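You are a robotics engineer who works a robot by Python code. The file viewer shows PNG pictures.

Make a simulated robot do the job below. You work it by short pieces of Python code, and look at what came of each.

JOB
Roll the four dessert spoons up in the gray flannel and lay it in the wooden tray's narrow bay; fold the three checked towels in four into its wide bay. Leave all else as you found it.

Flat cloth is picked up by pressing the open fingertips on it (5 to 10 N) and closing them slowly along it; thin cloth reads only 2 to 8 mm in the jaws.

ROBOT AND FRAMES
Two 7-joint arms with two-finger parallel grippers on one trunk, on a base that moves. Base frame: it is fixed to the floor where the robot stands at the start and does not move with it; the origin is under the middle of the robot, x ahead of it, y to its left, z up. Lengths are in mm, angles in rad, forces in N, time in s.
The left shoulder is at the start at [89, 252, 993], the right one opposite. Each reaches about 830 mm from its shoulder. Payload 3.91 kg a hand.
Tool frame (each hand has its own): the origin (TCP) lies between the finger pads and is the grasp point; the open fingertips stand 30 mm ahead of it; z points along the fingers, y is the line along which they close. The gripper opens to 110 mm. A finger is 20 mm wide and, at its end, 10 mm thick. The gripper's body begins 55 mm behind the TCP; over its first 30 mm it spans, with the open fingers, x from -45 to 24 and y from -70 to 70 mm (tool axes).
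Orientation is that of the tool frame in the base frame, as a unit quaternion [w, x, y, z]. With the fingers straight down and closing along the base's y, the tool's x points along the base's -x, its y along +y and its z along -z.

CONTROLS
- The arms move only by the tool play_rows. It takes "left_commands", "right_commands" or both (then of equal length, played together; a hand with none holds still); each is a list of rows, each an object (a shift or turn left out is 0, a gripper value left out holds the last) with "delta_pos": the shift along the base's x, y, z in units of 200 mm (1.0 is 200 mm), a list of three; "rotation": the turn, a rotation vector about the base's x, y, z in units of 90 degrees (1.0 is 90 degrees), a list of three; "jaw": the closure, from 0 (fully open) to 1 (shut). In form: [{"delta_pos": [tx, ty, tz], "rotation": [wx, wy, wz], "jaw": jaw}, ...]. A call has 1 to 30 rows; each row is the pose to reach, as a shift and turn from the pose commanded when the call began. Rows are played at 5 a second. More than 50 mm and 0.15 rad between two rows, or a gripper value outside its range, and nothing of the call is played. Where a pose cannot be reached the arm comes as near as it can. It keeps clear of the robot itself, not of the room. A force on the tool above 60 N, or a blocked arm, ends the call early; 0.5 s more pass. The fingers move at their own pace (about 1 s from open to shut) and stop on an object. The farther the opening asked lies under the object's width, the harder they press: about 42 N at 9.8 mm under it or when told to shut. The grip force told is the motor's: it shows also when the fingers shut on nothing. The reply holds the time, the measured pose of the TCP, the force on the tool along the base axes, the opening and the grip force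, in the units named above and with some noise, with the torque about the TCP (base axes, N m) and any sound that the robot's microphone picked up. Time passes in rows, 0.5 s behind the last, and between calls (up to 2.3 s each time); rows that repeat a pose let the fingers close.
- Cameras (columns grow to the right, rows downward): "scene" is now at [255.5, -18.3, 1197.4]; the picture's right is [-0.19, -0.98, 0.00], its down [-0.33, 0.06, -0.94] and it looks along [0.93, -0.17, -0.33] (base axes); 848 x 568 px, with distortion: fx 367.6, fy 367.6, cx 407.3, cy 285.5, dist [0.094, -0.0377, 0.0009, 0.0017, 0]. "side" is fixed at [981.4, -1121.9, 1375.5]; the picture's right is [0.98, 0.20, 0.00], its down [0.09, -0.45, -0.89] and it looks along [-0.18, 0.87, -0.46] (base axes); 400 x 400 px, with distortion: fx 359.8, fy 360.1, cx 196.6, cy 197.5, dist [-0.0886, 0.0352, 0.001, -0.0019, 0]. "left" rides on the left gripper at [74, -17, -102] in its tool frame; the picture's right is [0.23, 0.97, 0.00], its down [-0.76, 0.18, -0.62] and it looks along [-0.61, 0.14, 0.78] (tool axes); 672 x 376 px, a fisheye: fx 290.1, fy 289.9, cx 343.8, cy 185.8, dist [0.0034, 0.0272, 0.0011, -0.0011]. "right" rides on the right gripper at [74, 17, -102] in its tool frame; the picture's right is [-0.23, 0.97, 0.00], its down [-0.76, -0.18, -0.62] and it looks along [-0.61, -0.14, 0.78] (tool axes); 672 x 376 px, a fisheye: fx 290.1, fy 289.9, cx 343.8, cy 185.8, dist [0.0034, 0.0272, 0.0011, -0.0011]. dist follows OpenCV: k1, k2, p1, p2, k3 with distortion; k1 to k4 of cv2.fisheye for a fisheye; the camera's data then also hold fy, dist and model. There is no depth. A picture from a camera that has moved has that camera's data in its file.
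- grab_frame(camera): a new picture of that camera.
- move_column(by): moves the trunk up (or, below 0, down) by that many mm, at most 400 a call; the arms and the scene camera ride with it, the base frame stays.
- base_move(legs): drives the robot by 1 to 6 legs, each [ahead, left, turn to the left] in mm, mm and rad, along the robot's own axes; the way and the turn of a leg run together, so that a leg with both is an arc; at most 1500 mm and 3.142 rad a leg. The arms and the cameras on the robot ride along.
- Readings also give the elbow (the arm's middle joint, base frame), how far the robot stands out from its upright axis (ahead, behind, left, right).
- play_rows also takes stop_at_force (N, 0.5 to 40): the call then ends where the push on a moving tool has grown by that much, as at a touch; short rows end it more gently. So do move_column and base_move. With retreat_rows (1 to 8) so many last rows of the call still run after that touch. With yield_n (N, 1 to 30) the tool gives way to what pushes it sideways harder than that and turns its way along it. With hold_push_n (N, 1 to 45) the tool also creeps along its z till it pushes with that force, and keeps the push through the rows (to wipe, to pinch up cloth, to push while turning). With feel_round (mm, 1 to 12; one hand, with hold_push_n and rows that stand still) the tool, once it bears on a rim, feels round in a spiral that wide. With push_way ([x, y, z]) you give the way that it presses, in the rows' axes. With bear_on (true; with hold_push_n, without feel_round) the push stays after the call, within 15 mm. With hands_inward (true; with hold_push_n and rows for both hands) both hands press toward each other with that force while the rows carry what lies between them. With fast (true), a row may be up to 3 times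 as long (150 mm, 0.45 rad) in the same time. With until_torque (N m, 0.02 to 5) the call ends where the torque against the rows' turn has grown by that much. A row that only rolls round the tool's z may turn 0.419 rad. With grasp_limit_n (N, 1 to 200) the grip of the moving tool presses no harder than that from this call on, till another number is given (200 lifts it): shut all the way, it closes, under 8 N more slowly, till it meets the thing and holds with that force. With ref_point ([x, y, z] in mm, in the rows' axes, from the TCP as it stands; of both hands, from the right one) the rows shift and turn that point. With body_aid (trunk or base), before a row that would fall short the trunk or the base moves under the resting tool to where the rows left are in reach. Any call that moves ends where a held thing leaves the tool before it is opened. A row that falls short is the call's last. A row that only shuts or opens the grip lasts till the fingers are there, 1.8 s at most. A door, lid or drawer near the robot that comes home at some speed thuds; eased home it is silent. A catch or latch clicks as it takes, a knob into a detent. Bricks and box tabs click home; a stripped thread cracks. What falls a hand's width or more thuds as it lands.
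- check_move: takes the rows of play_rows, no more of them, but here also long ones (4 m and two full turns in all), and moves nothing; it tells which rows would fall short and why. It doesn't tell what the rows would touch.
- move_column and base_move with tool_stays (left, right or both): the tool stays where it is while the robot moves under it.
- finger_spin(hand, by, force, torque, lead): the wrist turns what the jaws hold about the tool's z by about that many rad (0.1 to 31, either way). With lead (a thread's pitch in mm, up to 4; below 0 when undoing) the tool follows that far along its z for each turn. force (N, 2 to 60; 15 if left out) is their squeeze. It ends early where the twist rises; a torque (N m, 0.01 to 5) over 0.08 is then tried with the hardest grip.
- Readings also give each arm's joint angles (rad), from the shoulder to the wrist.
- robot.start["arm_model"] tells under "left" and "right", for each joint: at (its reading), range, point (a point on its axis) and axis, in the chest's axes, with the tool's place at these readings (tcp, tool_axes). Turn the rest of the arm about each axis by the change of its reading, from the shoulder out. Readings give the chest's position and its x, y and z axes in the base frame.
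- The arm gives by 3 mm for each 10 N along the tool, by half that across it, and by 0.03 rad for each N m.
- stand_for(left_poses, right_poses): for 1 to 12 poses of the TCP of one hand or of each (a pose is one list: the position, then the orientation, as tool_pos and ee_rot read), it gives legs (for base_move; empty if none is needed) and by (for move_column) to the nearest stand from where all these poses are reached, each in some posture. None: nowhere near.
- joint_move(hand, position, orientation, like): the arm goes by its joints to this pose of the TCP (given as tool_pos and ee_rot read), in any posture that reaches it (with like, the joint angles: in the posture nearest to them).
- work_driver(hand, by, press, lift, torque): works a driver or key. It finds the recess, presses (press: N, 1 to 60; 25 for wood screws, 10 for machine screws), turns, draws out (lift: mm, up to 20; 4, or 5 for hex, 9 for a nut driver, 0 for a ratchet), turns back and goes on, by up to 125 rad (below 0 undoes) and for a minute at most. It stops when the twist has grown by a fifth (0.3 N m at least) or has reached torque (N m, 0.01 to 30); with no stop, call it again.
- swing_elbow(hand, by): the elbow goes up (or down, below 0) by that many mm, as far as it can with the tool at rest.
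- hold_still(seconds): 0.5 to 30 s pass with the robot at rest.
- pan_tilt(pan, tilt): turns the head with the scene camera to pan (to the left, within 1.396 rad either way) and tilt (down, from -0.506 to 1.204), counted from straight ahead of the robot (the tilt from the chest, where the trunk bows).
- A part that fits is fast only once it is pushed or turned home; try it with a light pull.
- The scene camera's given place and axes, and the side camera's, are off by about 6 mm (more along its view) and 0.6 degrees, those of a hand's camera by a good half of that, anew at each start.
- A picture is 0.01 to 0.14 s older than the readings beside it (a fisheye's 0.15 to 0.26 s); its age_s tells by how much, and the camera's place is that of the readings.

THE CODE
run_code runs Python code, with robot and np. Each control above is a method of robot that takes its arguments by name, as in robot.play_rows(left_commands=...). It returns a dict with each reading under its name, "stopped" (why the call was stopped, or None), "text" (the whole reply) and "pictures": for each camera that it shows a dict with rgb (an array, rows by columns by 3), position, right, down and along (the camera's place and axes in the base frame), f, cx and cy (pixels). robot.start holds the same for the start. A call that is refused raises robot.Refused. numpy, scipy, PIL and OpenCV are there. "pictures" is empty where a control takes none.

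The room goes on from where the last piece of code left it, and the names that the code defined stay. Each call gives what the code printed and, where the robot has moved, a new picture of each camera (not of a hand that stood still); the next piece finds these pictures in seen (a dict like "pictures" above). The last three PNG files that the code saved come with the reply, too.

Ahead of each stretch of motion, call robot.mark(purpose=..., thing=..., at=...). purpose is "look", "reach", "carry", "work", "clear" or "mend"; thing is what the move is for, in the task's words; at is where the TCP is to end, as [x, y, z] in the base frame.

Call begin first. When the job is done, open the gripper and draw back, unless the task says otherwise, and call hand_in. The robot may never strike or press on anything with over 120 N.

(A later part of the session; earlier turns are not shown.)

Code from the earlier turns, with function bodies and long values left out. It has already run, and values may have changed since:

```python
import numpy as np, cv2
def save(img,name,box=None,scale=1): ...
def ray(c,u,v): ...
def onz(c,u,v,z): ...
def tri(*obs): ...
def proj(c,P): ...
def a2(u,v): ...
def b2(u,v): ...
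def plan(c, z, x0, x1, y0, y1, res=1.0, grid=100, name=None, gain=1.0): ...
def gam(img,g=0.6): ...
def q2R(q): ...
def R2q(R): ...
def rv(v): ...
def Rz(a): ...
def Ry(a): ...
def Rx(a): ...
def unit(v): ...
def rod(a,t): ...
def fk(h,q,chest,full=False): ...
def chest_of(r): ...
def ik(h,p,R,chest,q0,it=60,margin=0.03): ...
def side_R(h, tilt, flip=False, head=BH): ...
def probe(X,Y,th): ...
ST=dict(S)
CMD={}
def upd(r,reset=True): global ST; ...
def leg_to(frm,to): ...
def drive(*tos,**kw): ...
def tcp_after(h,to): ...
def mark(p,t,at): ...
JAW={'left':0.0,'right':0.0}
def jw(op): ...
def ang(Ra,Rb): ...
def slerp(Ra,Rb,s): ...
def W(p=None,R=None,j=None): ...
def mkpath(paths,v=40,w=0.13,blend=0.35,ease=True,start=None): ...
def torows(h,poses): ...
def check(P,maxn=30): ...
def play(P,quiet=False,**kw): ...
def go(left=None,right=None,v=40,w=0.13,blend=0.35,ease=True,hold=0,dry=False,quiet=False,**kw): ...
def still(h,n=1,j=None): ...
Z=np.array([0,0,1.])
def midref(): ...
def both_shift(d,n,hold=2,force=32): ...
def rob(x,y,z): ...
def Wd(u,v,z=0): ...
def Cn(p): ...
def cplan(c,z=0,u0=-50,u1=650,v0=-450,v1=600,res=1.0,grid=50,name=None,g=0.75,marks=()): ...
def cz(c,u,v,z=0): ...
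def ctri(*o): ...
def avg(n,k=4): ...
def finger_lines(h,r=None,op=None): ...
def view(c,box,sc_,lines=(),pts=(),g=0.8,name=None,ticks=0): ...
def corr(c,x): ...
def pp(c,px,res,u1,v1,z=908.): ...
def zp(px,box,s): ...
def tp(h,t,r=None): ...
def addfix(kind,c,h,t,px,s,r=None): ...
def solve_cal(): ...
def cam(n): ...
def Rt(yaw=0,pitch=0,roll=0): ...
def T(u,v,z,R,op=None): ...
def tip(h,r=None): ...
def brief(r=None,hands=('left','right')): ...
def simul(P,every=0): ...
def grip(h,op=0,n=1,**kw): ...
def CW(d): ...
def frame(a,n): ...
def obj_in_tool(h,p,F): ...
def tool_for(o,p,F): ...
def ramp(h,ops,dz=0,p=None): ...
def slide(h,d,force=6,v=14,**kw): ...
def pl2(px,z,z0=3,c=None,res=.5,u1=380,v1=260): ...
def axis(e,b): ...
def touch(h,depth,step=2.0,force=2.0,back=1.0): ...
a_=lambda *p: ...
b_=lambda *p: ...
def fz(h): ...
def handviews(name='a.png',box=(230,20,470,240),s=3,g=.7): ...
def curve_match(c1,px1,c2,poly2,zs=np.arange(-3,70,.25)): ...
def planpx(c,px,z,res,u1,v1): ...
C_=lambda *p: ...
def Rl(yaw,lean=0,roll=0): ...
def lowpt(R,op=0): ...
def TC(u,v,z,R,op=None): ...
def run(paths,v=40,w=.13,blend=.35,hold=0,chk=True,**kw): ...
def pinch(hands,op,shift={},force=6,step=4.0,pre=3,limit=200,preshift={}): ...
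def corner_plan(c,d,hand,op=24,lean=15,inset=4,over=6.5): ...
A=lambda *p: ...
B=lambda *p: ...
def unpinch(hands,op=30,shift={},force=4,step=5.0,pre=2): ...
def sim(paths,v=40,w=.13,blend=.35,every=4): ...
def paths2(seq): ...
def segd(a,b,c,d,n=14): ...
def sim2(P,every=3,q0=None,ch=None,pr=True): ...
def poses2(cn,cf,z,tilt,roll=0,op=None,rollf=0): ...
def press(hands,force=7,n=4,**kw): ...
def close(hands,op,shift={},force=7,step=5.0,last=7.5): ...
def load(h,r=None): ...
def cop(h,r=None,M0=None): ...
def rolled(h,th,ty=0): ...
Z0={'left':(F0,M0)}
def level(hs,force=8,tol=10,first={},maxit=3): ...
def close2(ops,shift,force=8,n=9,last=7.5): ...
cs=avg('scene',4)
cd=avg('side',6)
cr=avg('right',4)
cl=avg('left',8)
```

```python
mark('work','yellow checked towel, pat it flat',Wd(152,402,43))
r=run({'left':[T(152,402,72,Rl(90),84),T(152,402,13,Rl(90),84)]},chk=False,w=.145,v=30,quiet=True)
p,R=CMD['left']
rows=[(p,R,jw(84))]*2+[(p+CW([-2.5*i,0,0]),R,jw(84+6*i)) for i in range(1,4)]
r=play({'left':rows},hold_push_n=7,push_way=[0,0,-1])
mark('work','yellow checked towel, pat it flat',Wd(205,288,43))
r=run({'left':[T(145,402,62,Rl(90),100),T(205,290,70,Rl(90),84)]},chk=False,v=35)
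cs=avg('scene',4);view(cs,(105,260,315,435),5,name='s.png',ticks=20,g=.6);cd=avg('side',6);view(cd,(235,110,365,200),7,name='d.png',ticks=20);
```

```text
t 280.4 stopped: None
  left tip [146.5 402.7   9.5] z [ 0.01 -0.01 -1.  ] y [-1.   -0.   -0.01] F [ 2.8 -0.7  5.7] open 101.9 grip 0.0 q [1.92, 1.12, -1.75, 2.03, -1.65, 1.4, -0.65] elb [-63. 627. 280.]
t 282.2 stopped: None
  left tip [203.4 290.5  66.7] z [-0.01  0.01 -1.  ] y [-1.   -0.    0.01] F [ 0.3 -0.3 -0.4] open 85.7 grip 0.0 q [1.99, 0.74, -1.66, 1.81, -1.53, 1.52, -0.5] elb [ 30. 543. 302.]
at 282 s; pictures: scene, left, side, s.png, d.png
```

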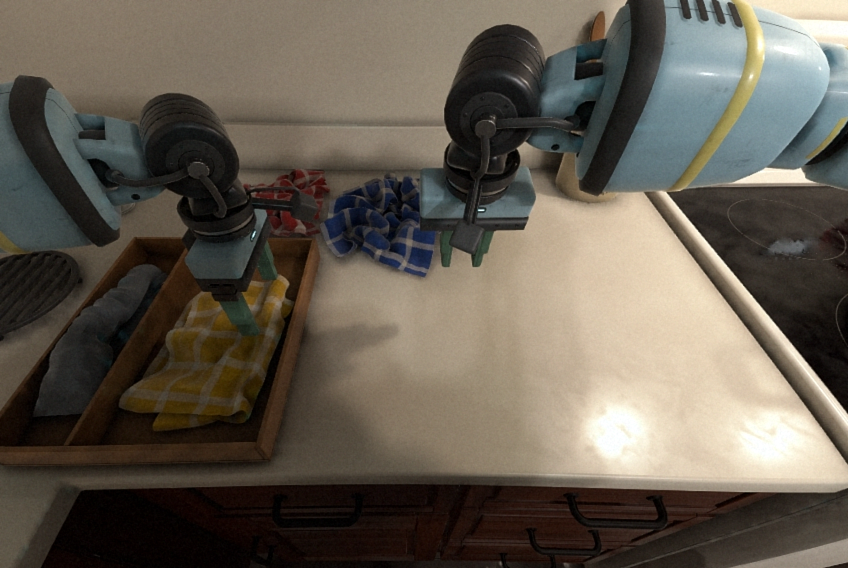

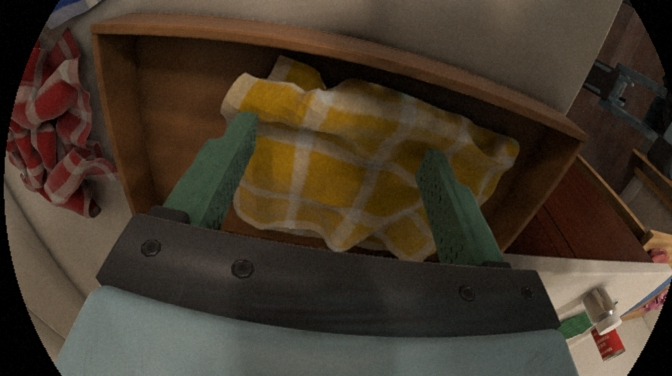

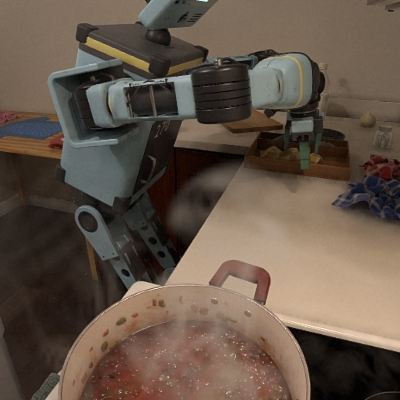

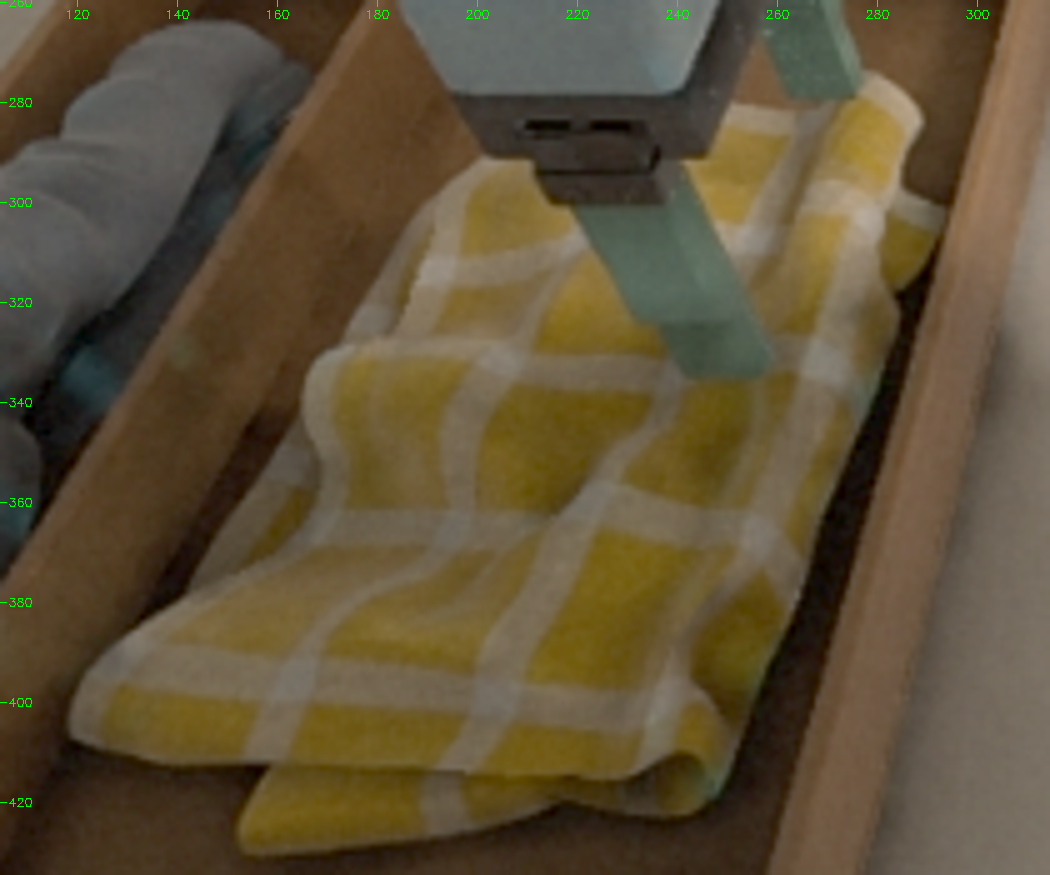

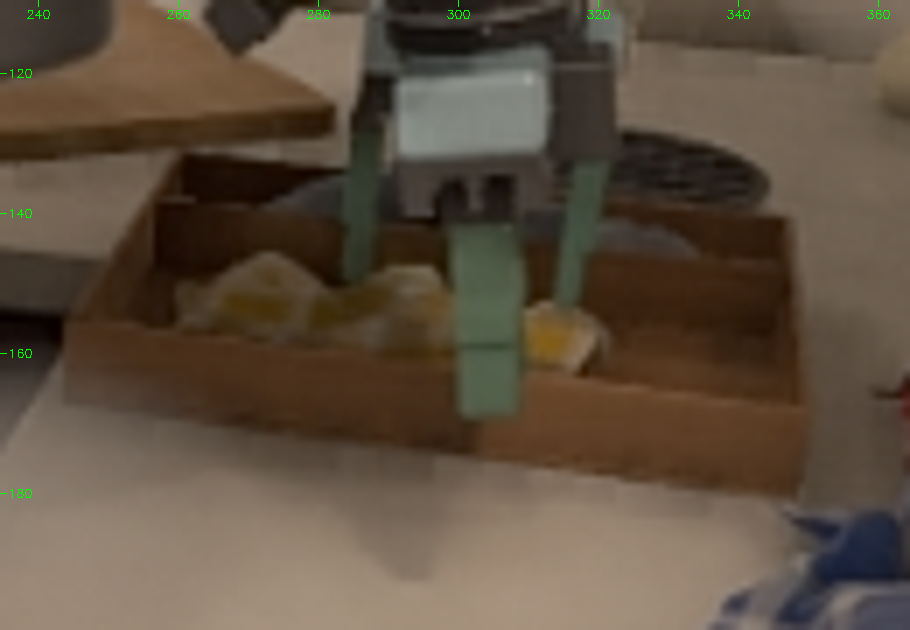

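```python
r=run({'left':[T(205,308,48,Rl(90),84),T(205,284,20,Rl(90),84),T(205,282,12,Rl(90),84)]},chk=False,v=22,quiet=True)
r=press(('left',),8,2)
mark('work','yellow checked towel, pat it flat',Wd(135,290,43))
r=run({'left':[T(205,286,50,Rl(90),84),T(135,308,48,Rl(90),84),T(135,292,20,Rl(90),84),T(135,290,12,Rl(90),84)]},chk=False,v=28,quiet=True)
r=press(('left',),8,2)
mark('reach','blue checked towel',Wd(300,200,140))
r=run({'left':[T(135,290,70,Rl(90),84),T(290,200,110,Rl(20,15),30)]},chk=False,w=.145)
cs=avg('scene',4);view(cs,(105,260,315,435),5,name='s.png',ticks=20,g=.6);cd=avg('side',6);view(cd,(235,110,400,220),6,name='d.png',ticks=20);
```

```text
t 284.3 stopped: None
  left tip [203.9 282.5   9.7] z [ 0.    0.01 -1.  ] y [-1. -0. -0.] F [1.2 1.5 7.3] open 82.6 grip 0.5 q [1.91, 0.72, -1.73, 1.79, -1.62, 1.42, -0.48] elb [ 36. 535. 278.]
t 286.7 stopped: None
  left tip [134.8 290.3  10.4] z [-0. -0. -1.] y [-1. -0.  0.] F [-0.   1.8  7.4] open 82.4 grip 0.0 q [1.92, 0.84, -1.74, 2.08, -1.66, 1.42, -0.33] elb [  9. 568. 279.]
t 289.5 stopped: None
  left tip [289.8 199.6 106.9] z [ 0.24  0.09 -0.97] y [-0.34  0.94  0.  ] F [ 0.3 -0.1 -0.7] open 30.2 grip 0.2 q [2.06, 0.41, -1.68, 1.55, -1.7, 1.51, -1.65] elb [ 80. 445. 328.]
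at 289 s; pictures: scene, left, side, s.png, d.png
```

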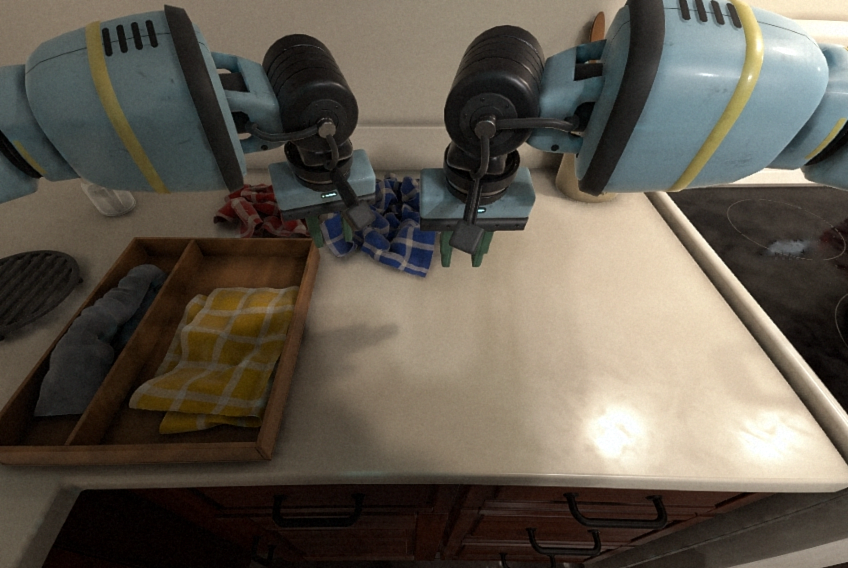

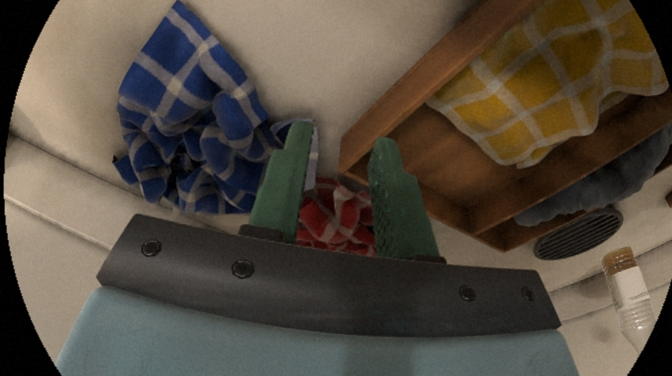

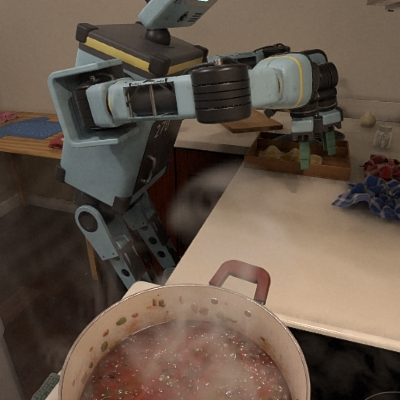

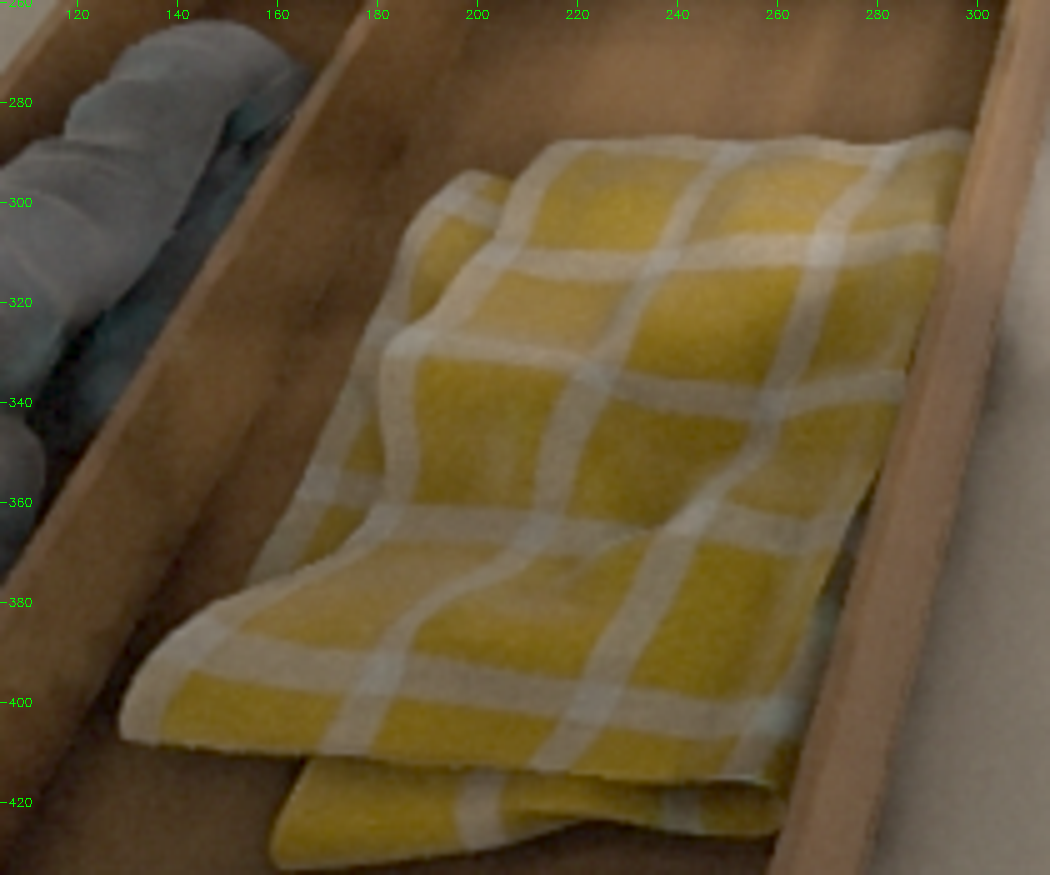

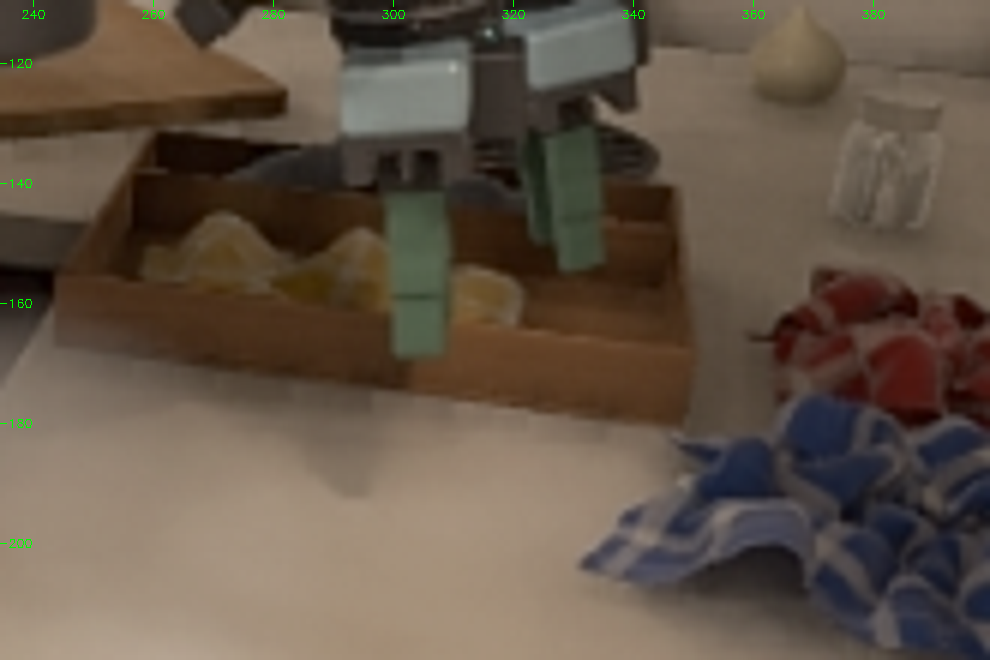

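```python
cl=avg('left',6);cr=avg('right',6)
view(cs,(315,195,455,290),7.5,name='s.png',ticks=10,g=.6);view(cr,(380,100,570,235),5.5,name='r.png',ticks=10,g=.8);view(cl,(110,0,340,220),4.5,name='l.png',ticks=20,g=.55);
```

```text
at 289 s; pictures: s.png, r.png, l.png
```

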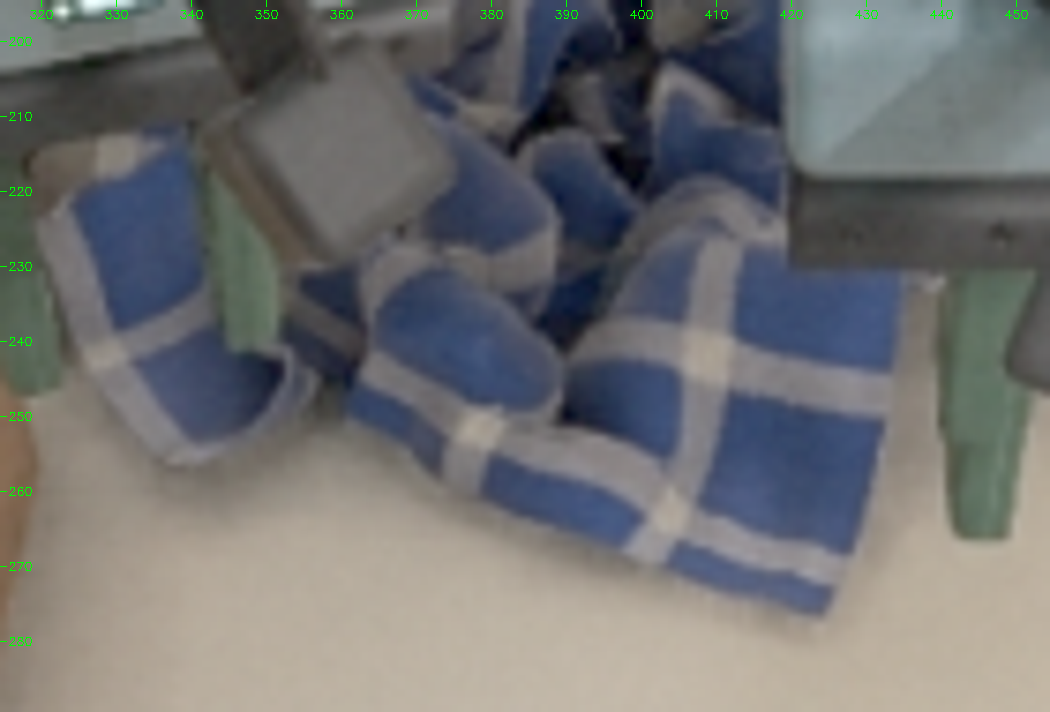

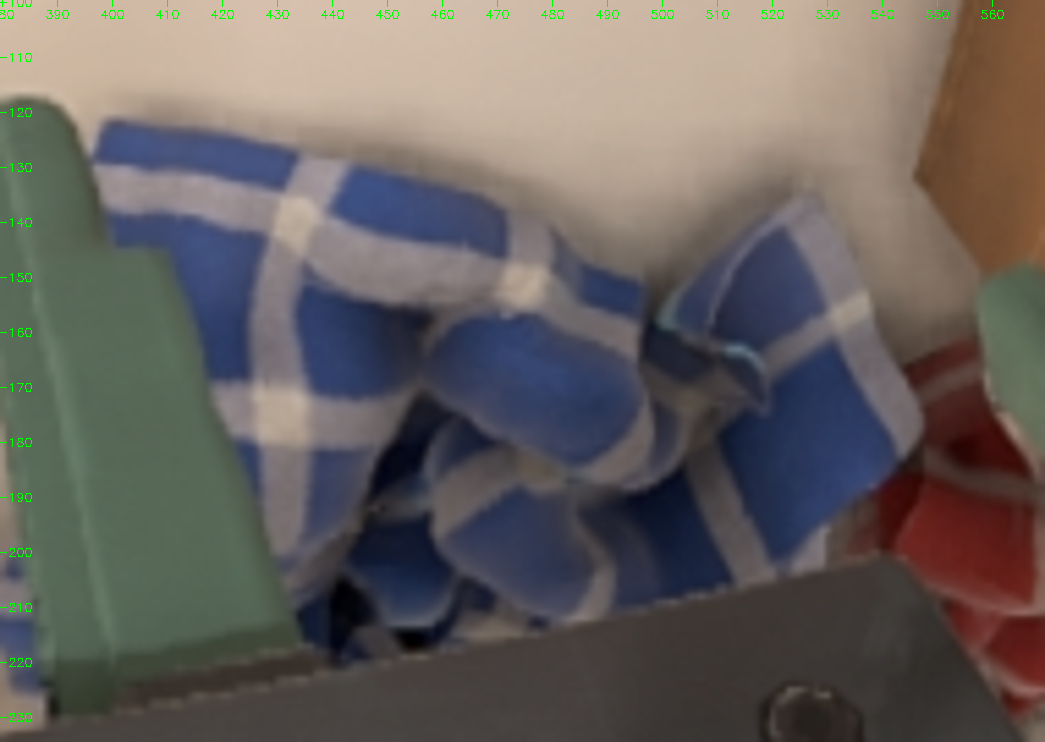

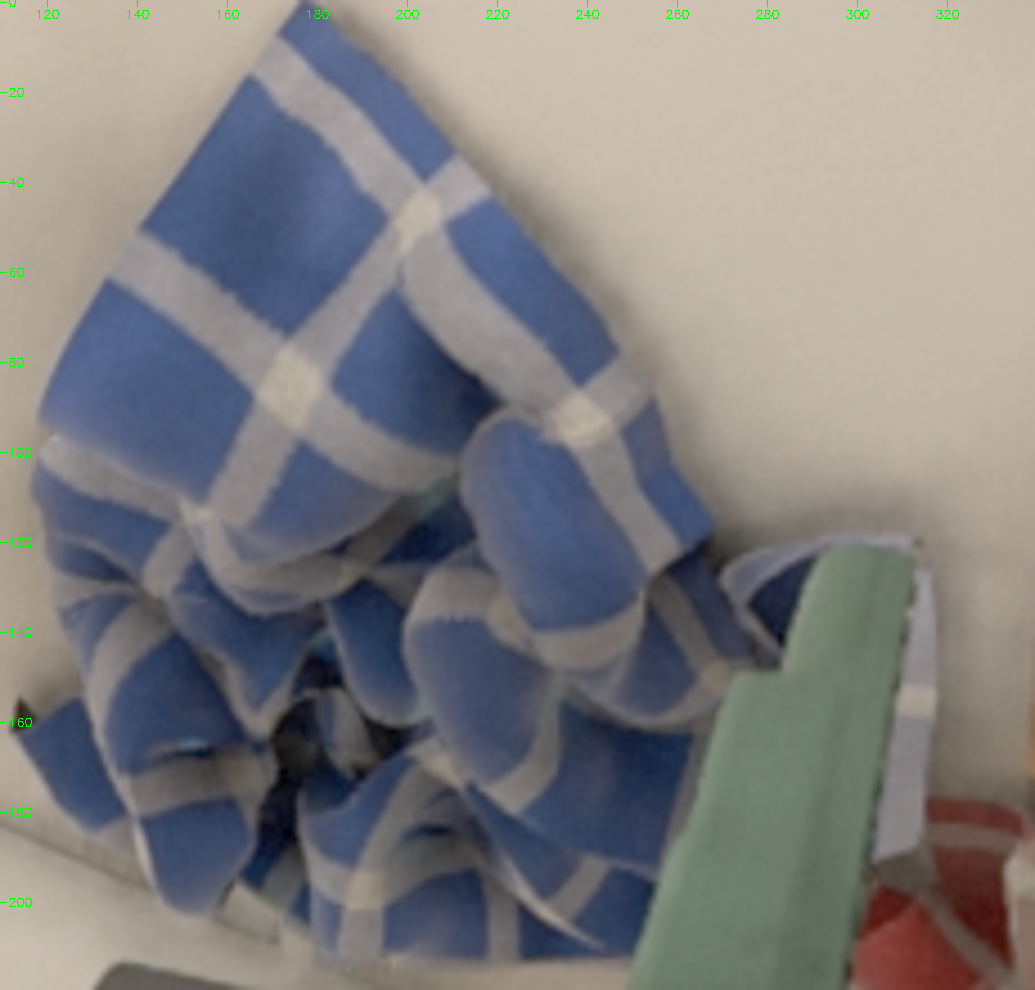

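```python
A,_=ctri((cs,425,276.5),(cr,398,121.5));print(A,_)
B,_=ctri((cs,400,269.5),(cr,438,128),(cl,214,38));print(B,_)
print('1x6',ctri((cs,403.5,263),(cr,433,140),(cl,202,49)),'2x6',ctri((cs,409,242),(cr,430,175),(cl,174,85)))
print('left corner',ctri((cs,339,256.5),(cr,527,135),(cl,314,119)),'2nd on left edge',ctri((cs,328.5,242),(cr,534,156),(cl,313,155.5)))
m,R,n,d,yaw=corner_plan(A,(B-A),'right',op=30,lean=0,inset=9,over=7);print(m,yaw)
sim({'right':[T(m[0],m[1],40,R,30),T(m[0],m[1],2,R,30)]})
```

```text
[310.3  60.7   2.9] [0.4, 0.4]
[326.4 101.4   5.9] [2.5, 0.7, 3.1]
1x6 (array([338.5,  95.2,   9.3]), [2.5, 0.6, 2.9]) 2x6 (array([364.6,  85.8,  33.9]), [2.1, 0.8, 2.3])
left corner (array([353.7, 209.4,  11.2]), [2.3, 2.2, 4.3]) 2nd on left edge (array([397.4, 233.1,   7.7]), [3.8, 3.0, 6.8])
[326.94545277  78.3118966 ] -21.582631586702128
right 0 [242.  27. 110.] 0.0 0.0 [ 2.08  0.36 -1.67  1.61 -1.56  1.48 -1.84] elb [  81. -253.  337.]
right 4 [327.  78.  20.] 0.2 0.0 [ 1.89 -0.04 -1.7   0.78 -1.5   1.46 -1.95] elb [  95. -123.  272.]
right 5 [327.  78.   2.] 0.0 0.0 [ 1.86 -0.05 -1.71  0.76 -1.51  1.43 -1.96] elb [  94. -120.  262.]
at 289 s; pictures: none, as the robot has not moved
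```

```python
def zero(hs):
    for h in hs: _,F0,M0=cop(h);Z0[h]=(F0,M0)
def level(hs,force=8,frac=0.55,first={},maxit=3):
    for it in range(maxit+1):
        P={};todo=False
        for h in hs:
            c,_,_=cop(h,M0=Z0.get(h));half=ST[h+'_opening']/2+5;y=c[1];th=0
            if abs(y)>frac*half:
                th=-np.sign(y)*(first.get(h,0.018) if it==0 else 0.012);todo=True
            print(' ',h,'cop',c.round(1),'of',round(half),'roll',round(th,3))
            p,R=rolled(h,th);P[h]=[(p,R,JAW[h])]*2
        if not todo: return True
        if it<maxit: play(P,quiet=True,hold_push_n=force,push_way=[0,0,-1])
    return False
def closeg(ops,shift,force=8,step=5.0):
    n=int(np.floor(min(ops.values())/step));P={}
    for h,op in ops.items():
        p,R=CMD[h];d=CW(shift.get(h,[0,0,0]));o=np.linspace(op,0,n+1)[1:]
        P[h]=[(p+d*(i+1)/n,R,jw(x)) for i,x in enumerate(o)];P[h]+=[P[h][-1]]
    r=play(P,hold_push_n=force,push_way=[0,0,-1])
    for h in ops: CMD[h]=(CMD[h][0]-Z*0.28*max(0,fz(h)),CMD[h][1])
    return r
mark('reach','blue checked towel',Wd(m[0],m[1],32))
r=run({'right':[T(m[0]-15,m[1]-10,70,R,30),T(m[0],m[1],30,R,30)],'left':[T(275,270,120,Rl(10,15),30),T(270,295,125,Rl(10,15),30)]},chk=False,v=30,hold=1,quiet=True)
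zero(['right'])
go(right=[T(m[0],m[1],2,R,30)],v=16,quiet=True)
press(('right',),8,3)
mark('work','blue checked towel',Wd(m[0],m[1],32))
ok=level(('right',))
r=closeg({'right':30},{'right':[d[0]*14,d[1]*14,0]})
```

```text
t 292.9 stopped: None
  right tip [326.4  79.8   1. ] z [ 0.  0. -1.] y [0.37 0.93 0.  ] F [-1.2 -1.4  9.4] open 28.1 grip 0.0 q [1.86, -0.05, -1.7, 0.76, -1.52, 1.43, -1.96] elb [  94. -119.  260.]
  right cop [-1.1 -3. ] of 19 roll 0
t 294.5 stopped: None
  right tip [331.7  91.    0.8] z [-0. -0. -1.] y [ 0.37  0.93 -0.  ] F [-1.  -2.5  9.1] open 0.0 grip 32.6 q [1.85, -0.12, -1.7, 0.63, -1.52, 1.45, -2.01] elb [ 89. -95. 258.]
at 295 s; pictures: scene, right, left, side
```

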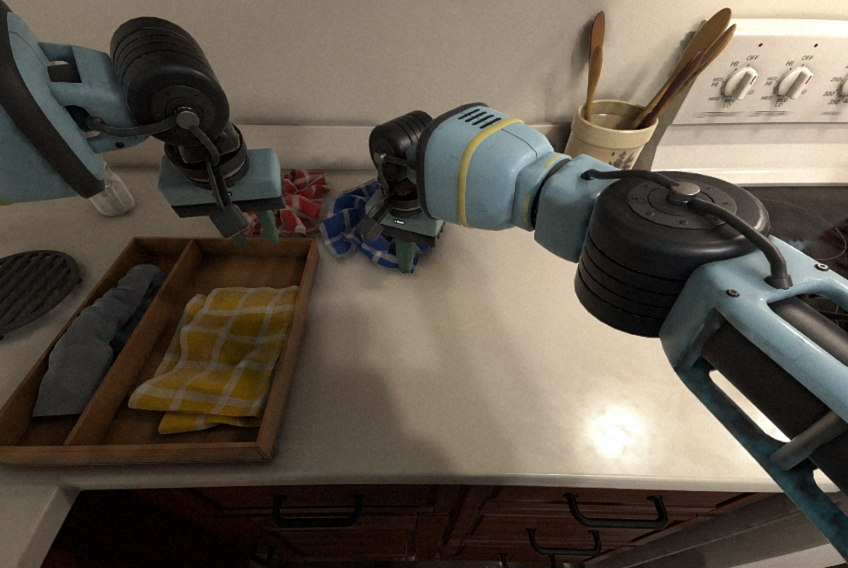

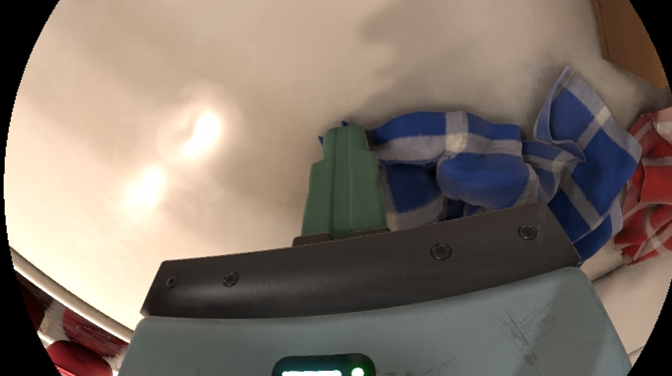

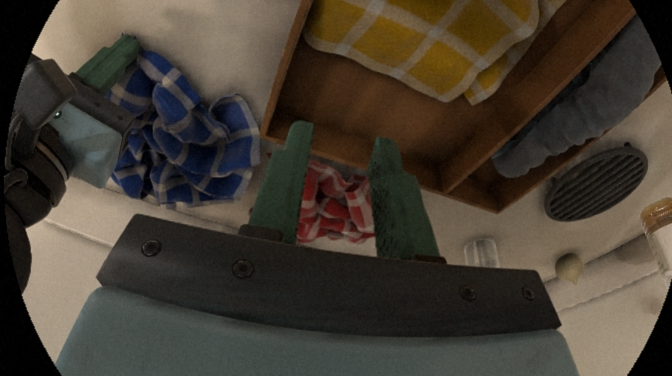

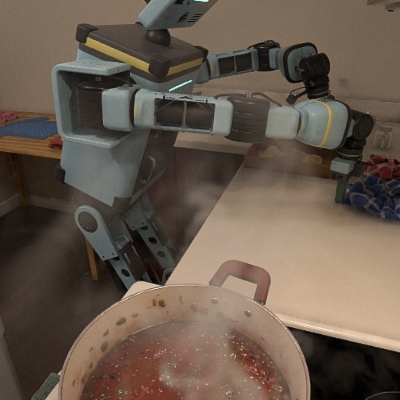

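```python
t=tip('right')
r=go(right=[T(t[0]-8,t[1]-14,22,CMD['right'][1])],v=14)
cr=avg('right',4);view(cr,(270,50,650,240),3,name='r.png',g=.7);
```

```text
t 295.8 stopped: None
  right tip [323.5  78.1  21. ] z [-0.  0. -1.] y [ 0.37  0.93 -0.  ] F [-0.3 -0.4  1. ] open 0.0 grip 32.7 q [1.89, -0.02, -1.69, 0.81, -1.51, 1.47, -1.94] elb [  95. -127.  272.]
at 296 s; pictures: scene, right, side, r.png
```

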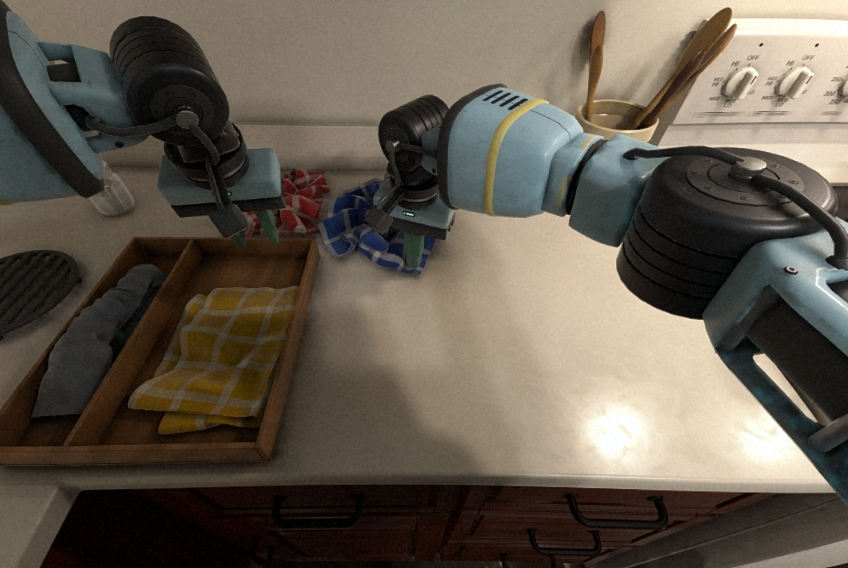

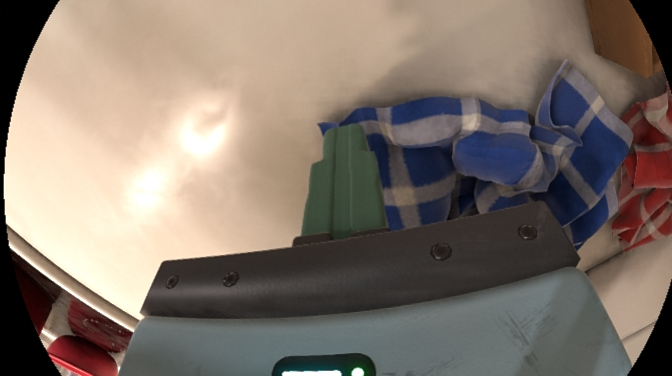

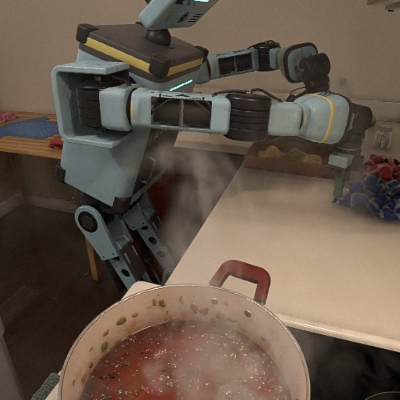

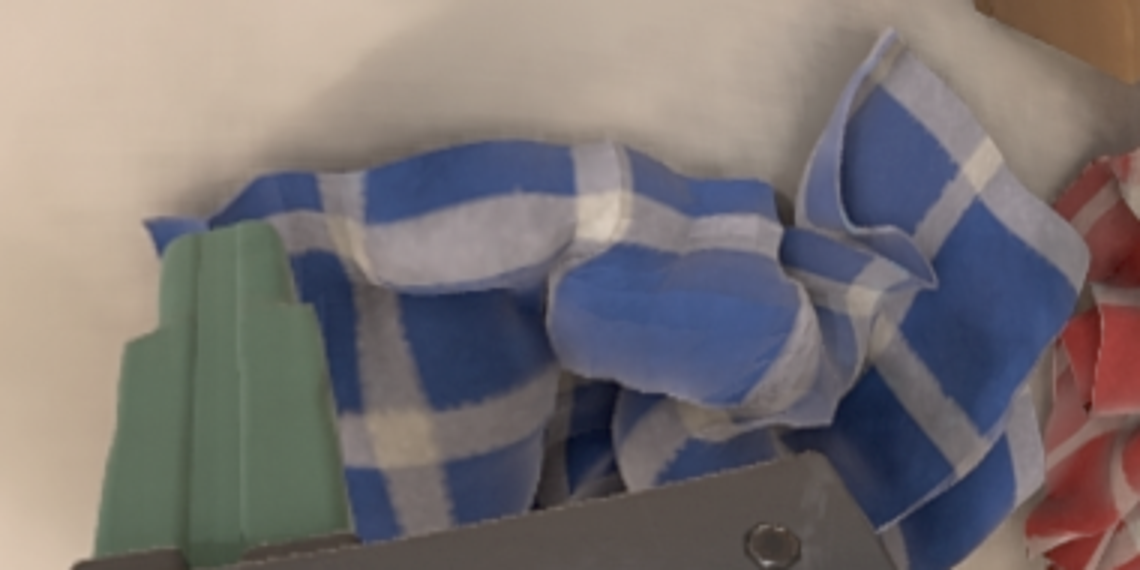

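```python
cs=avg('scene',3)
A=cz(cr,318.5,123,4);B=cz(cr,384,108,8);print(A,B,cz(cr,470,98,5))
m,R,n,d,yaw=corner_plan(A,np.array([0.37,0.93,0]),'right',op=42,lean=0,inset=7,over=8);print(m,yaw)
mark('mend','blue checked towel',Wd(m[0],m[1],32))
r=run({'right':[T(m[0],m[1],24,R,42),T(m[0],m[1],2,R,42)]},v=10,chk=False,quiet=True)
press(('right',),7,3)
ok=level(('right',),7)
cr=avg('right',3);view(cr,(250,50,630,240),3,name='l.png',g=.7);
r=closeg({'right':42},{'right':[d[0]*12,d[1]*12,0]},force=7,step=4.1)
cr=avg('right',3);view(cr,(250,50,630,240),3,name='r.png',g=.7);
```

```text
[312.6  66.8   4. ] [323.7 103.    8. ] [345.6 148.4   5. ]
[330.00933864  91.62266964] -21.69510946079689
t 297.9 stopped: None
  right tip [329.6  93.3   0.7] z [ 0.01  0.   -1.  ] y [0.37 0.93 0.  ] F [-0.4 -0.5  7. ] open 42.1 grip 0.0 q [1.85, -0.11, -1.7, 0.67, -1.52, 1.44, -1.99] elb [  91. -100.  258.]
  right cop [  1.6 -20.7] of 26 roll 0.018
  right cop [ 4.  18.9] of 26 roll -0.012
  right cop [-2.7 -4. ] of 26 roll 0
t 301.5 stopped: None
  right tip [334.5 103.7   0.8] z [ 0. -0. -1.] y [ 0.36  0.93 -0.  ] F [-0.8 -2.1  6.9] open 2.3 grip 41.8 q [1.84, -0.2, -1.7, 0.52, -1.52, 1.45, -2.06] elb [ 83. -71. 255.]
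at 302 s; pictures: scene, right, side, l.png, r.png
```

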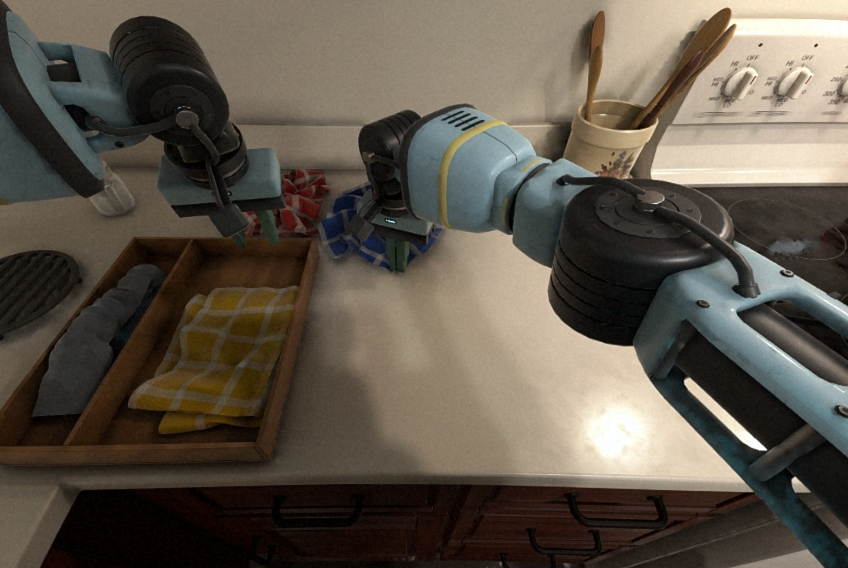

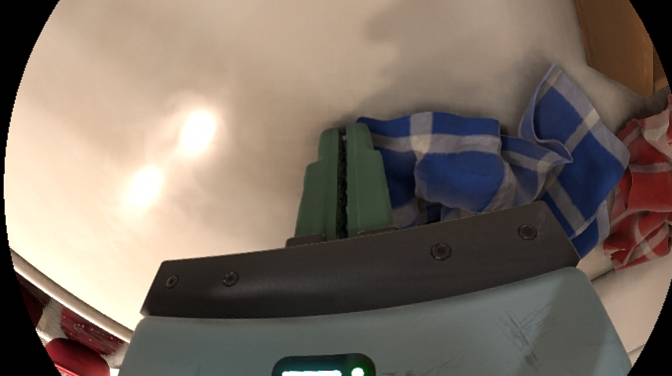

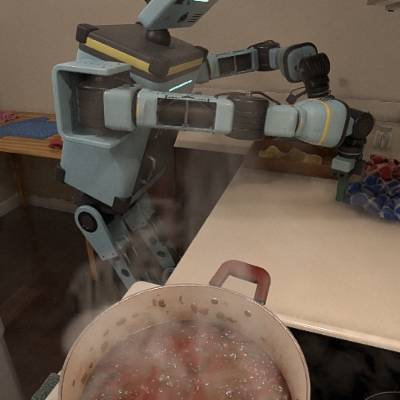

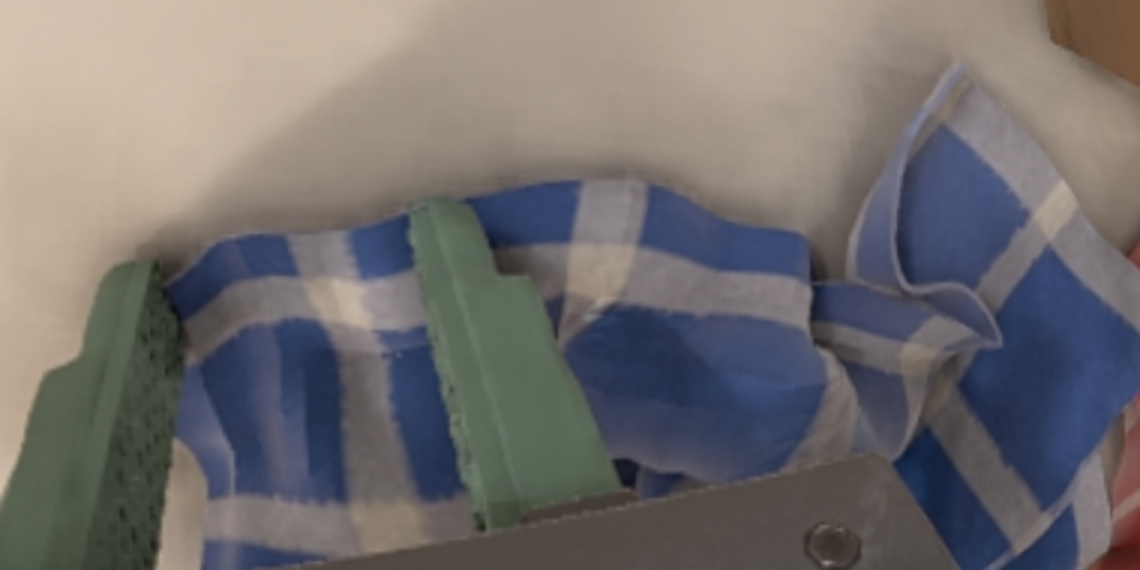

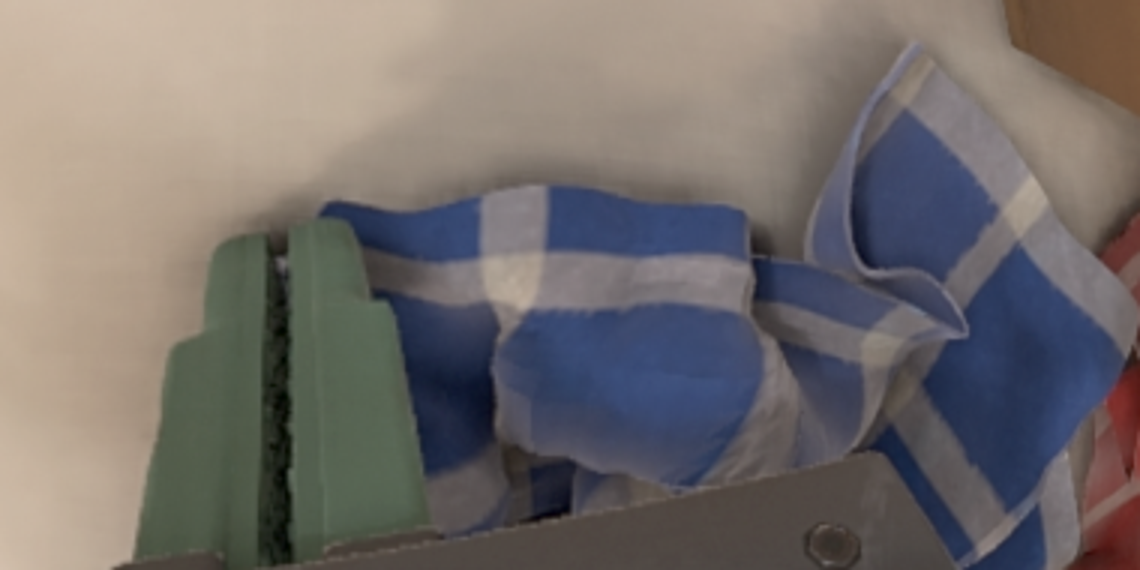

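```python
mark('work','blue checked towel',Wd(272,-15,50))
r=run({'right':[T(328,92,22,Rl(-20)),T(272,-15,18,Rl(-12))],'left':[T(280,275,115,Rl(5,12),40),T(318,215,70,Rl(-5,8),40)]},v=24,chk=False,hold=1)
cl=avg('left',5);cr=avg('right',5);cs=avg('scene',4)
view(cl,(60,20,460,260),2.8,name='l.png',ticks=20,g=.55);view(cr,(330,40,660,240),3.4,name='r.png',ticks=20,g=.75);view(cs,(310,170,500,310),5.5,name='s.png',ticks=20,g=.6);
```

```text
t 303.7 stopped: None
  right tip [271.7 -14.4  16.6] z [ 0.    0.01 -1.  ] y [0.21 0.98 0.01] F [-0.4 -0.6  0.9] open 2.3 grip 41.8 q [1.91, 0.37, -1.7, 1.38, -1.55, 1.43, -1.92] elb [  85. -257.  277.]
  left tip [317.4 215.2  66.7] z [ 0.14 -0.01 -0.99] y [0.09 1.   0.  ] F [ 0.7 -0.3 -0.7] open 39.2 grip 0.1 q [1.98, 0.42, -1.67, 1.35, -1.61, 1.42, -2.28] elb [ 81. 446. 301.]
at 304 s; pictures: scene, right, left, side, l.png, r.png, s.png
```

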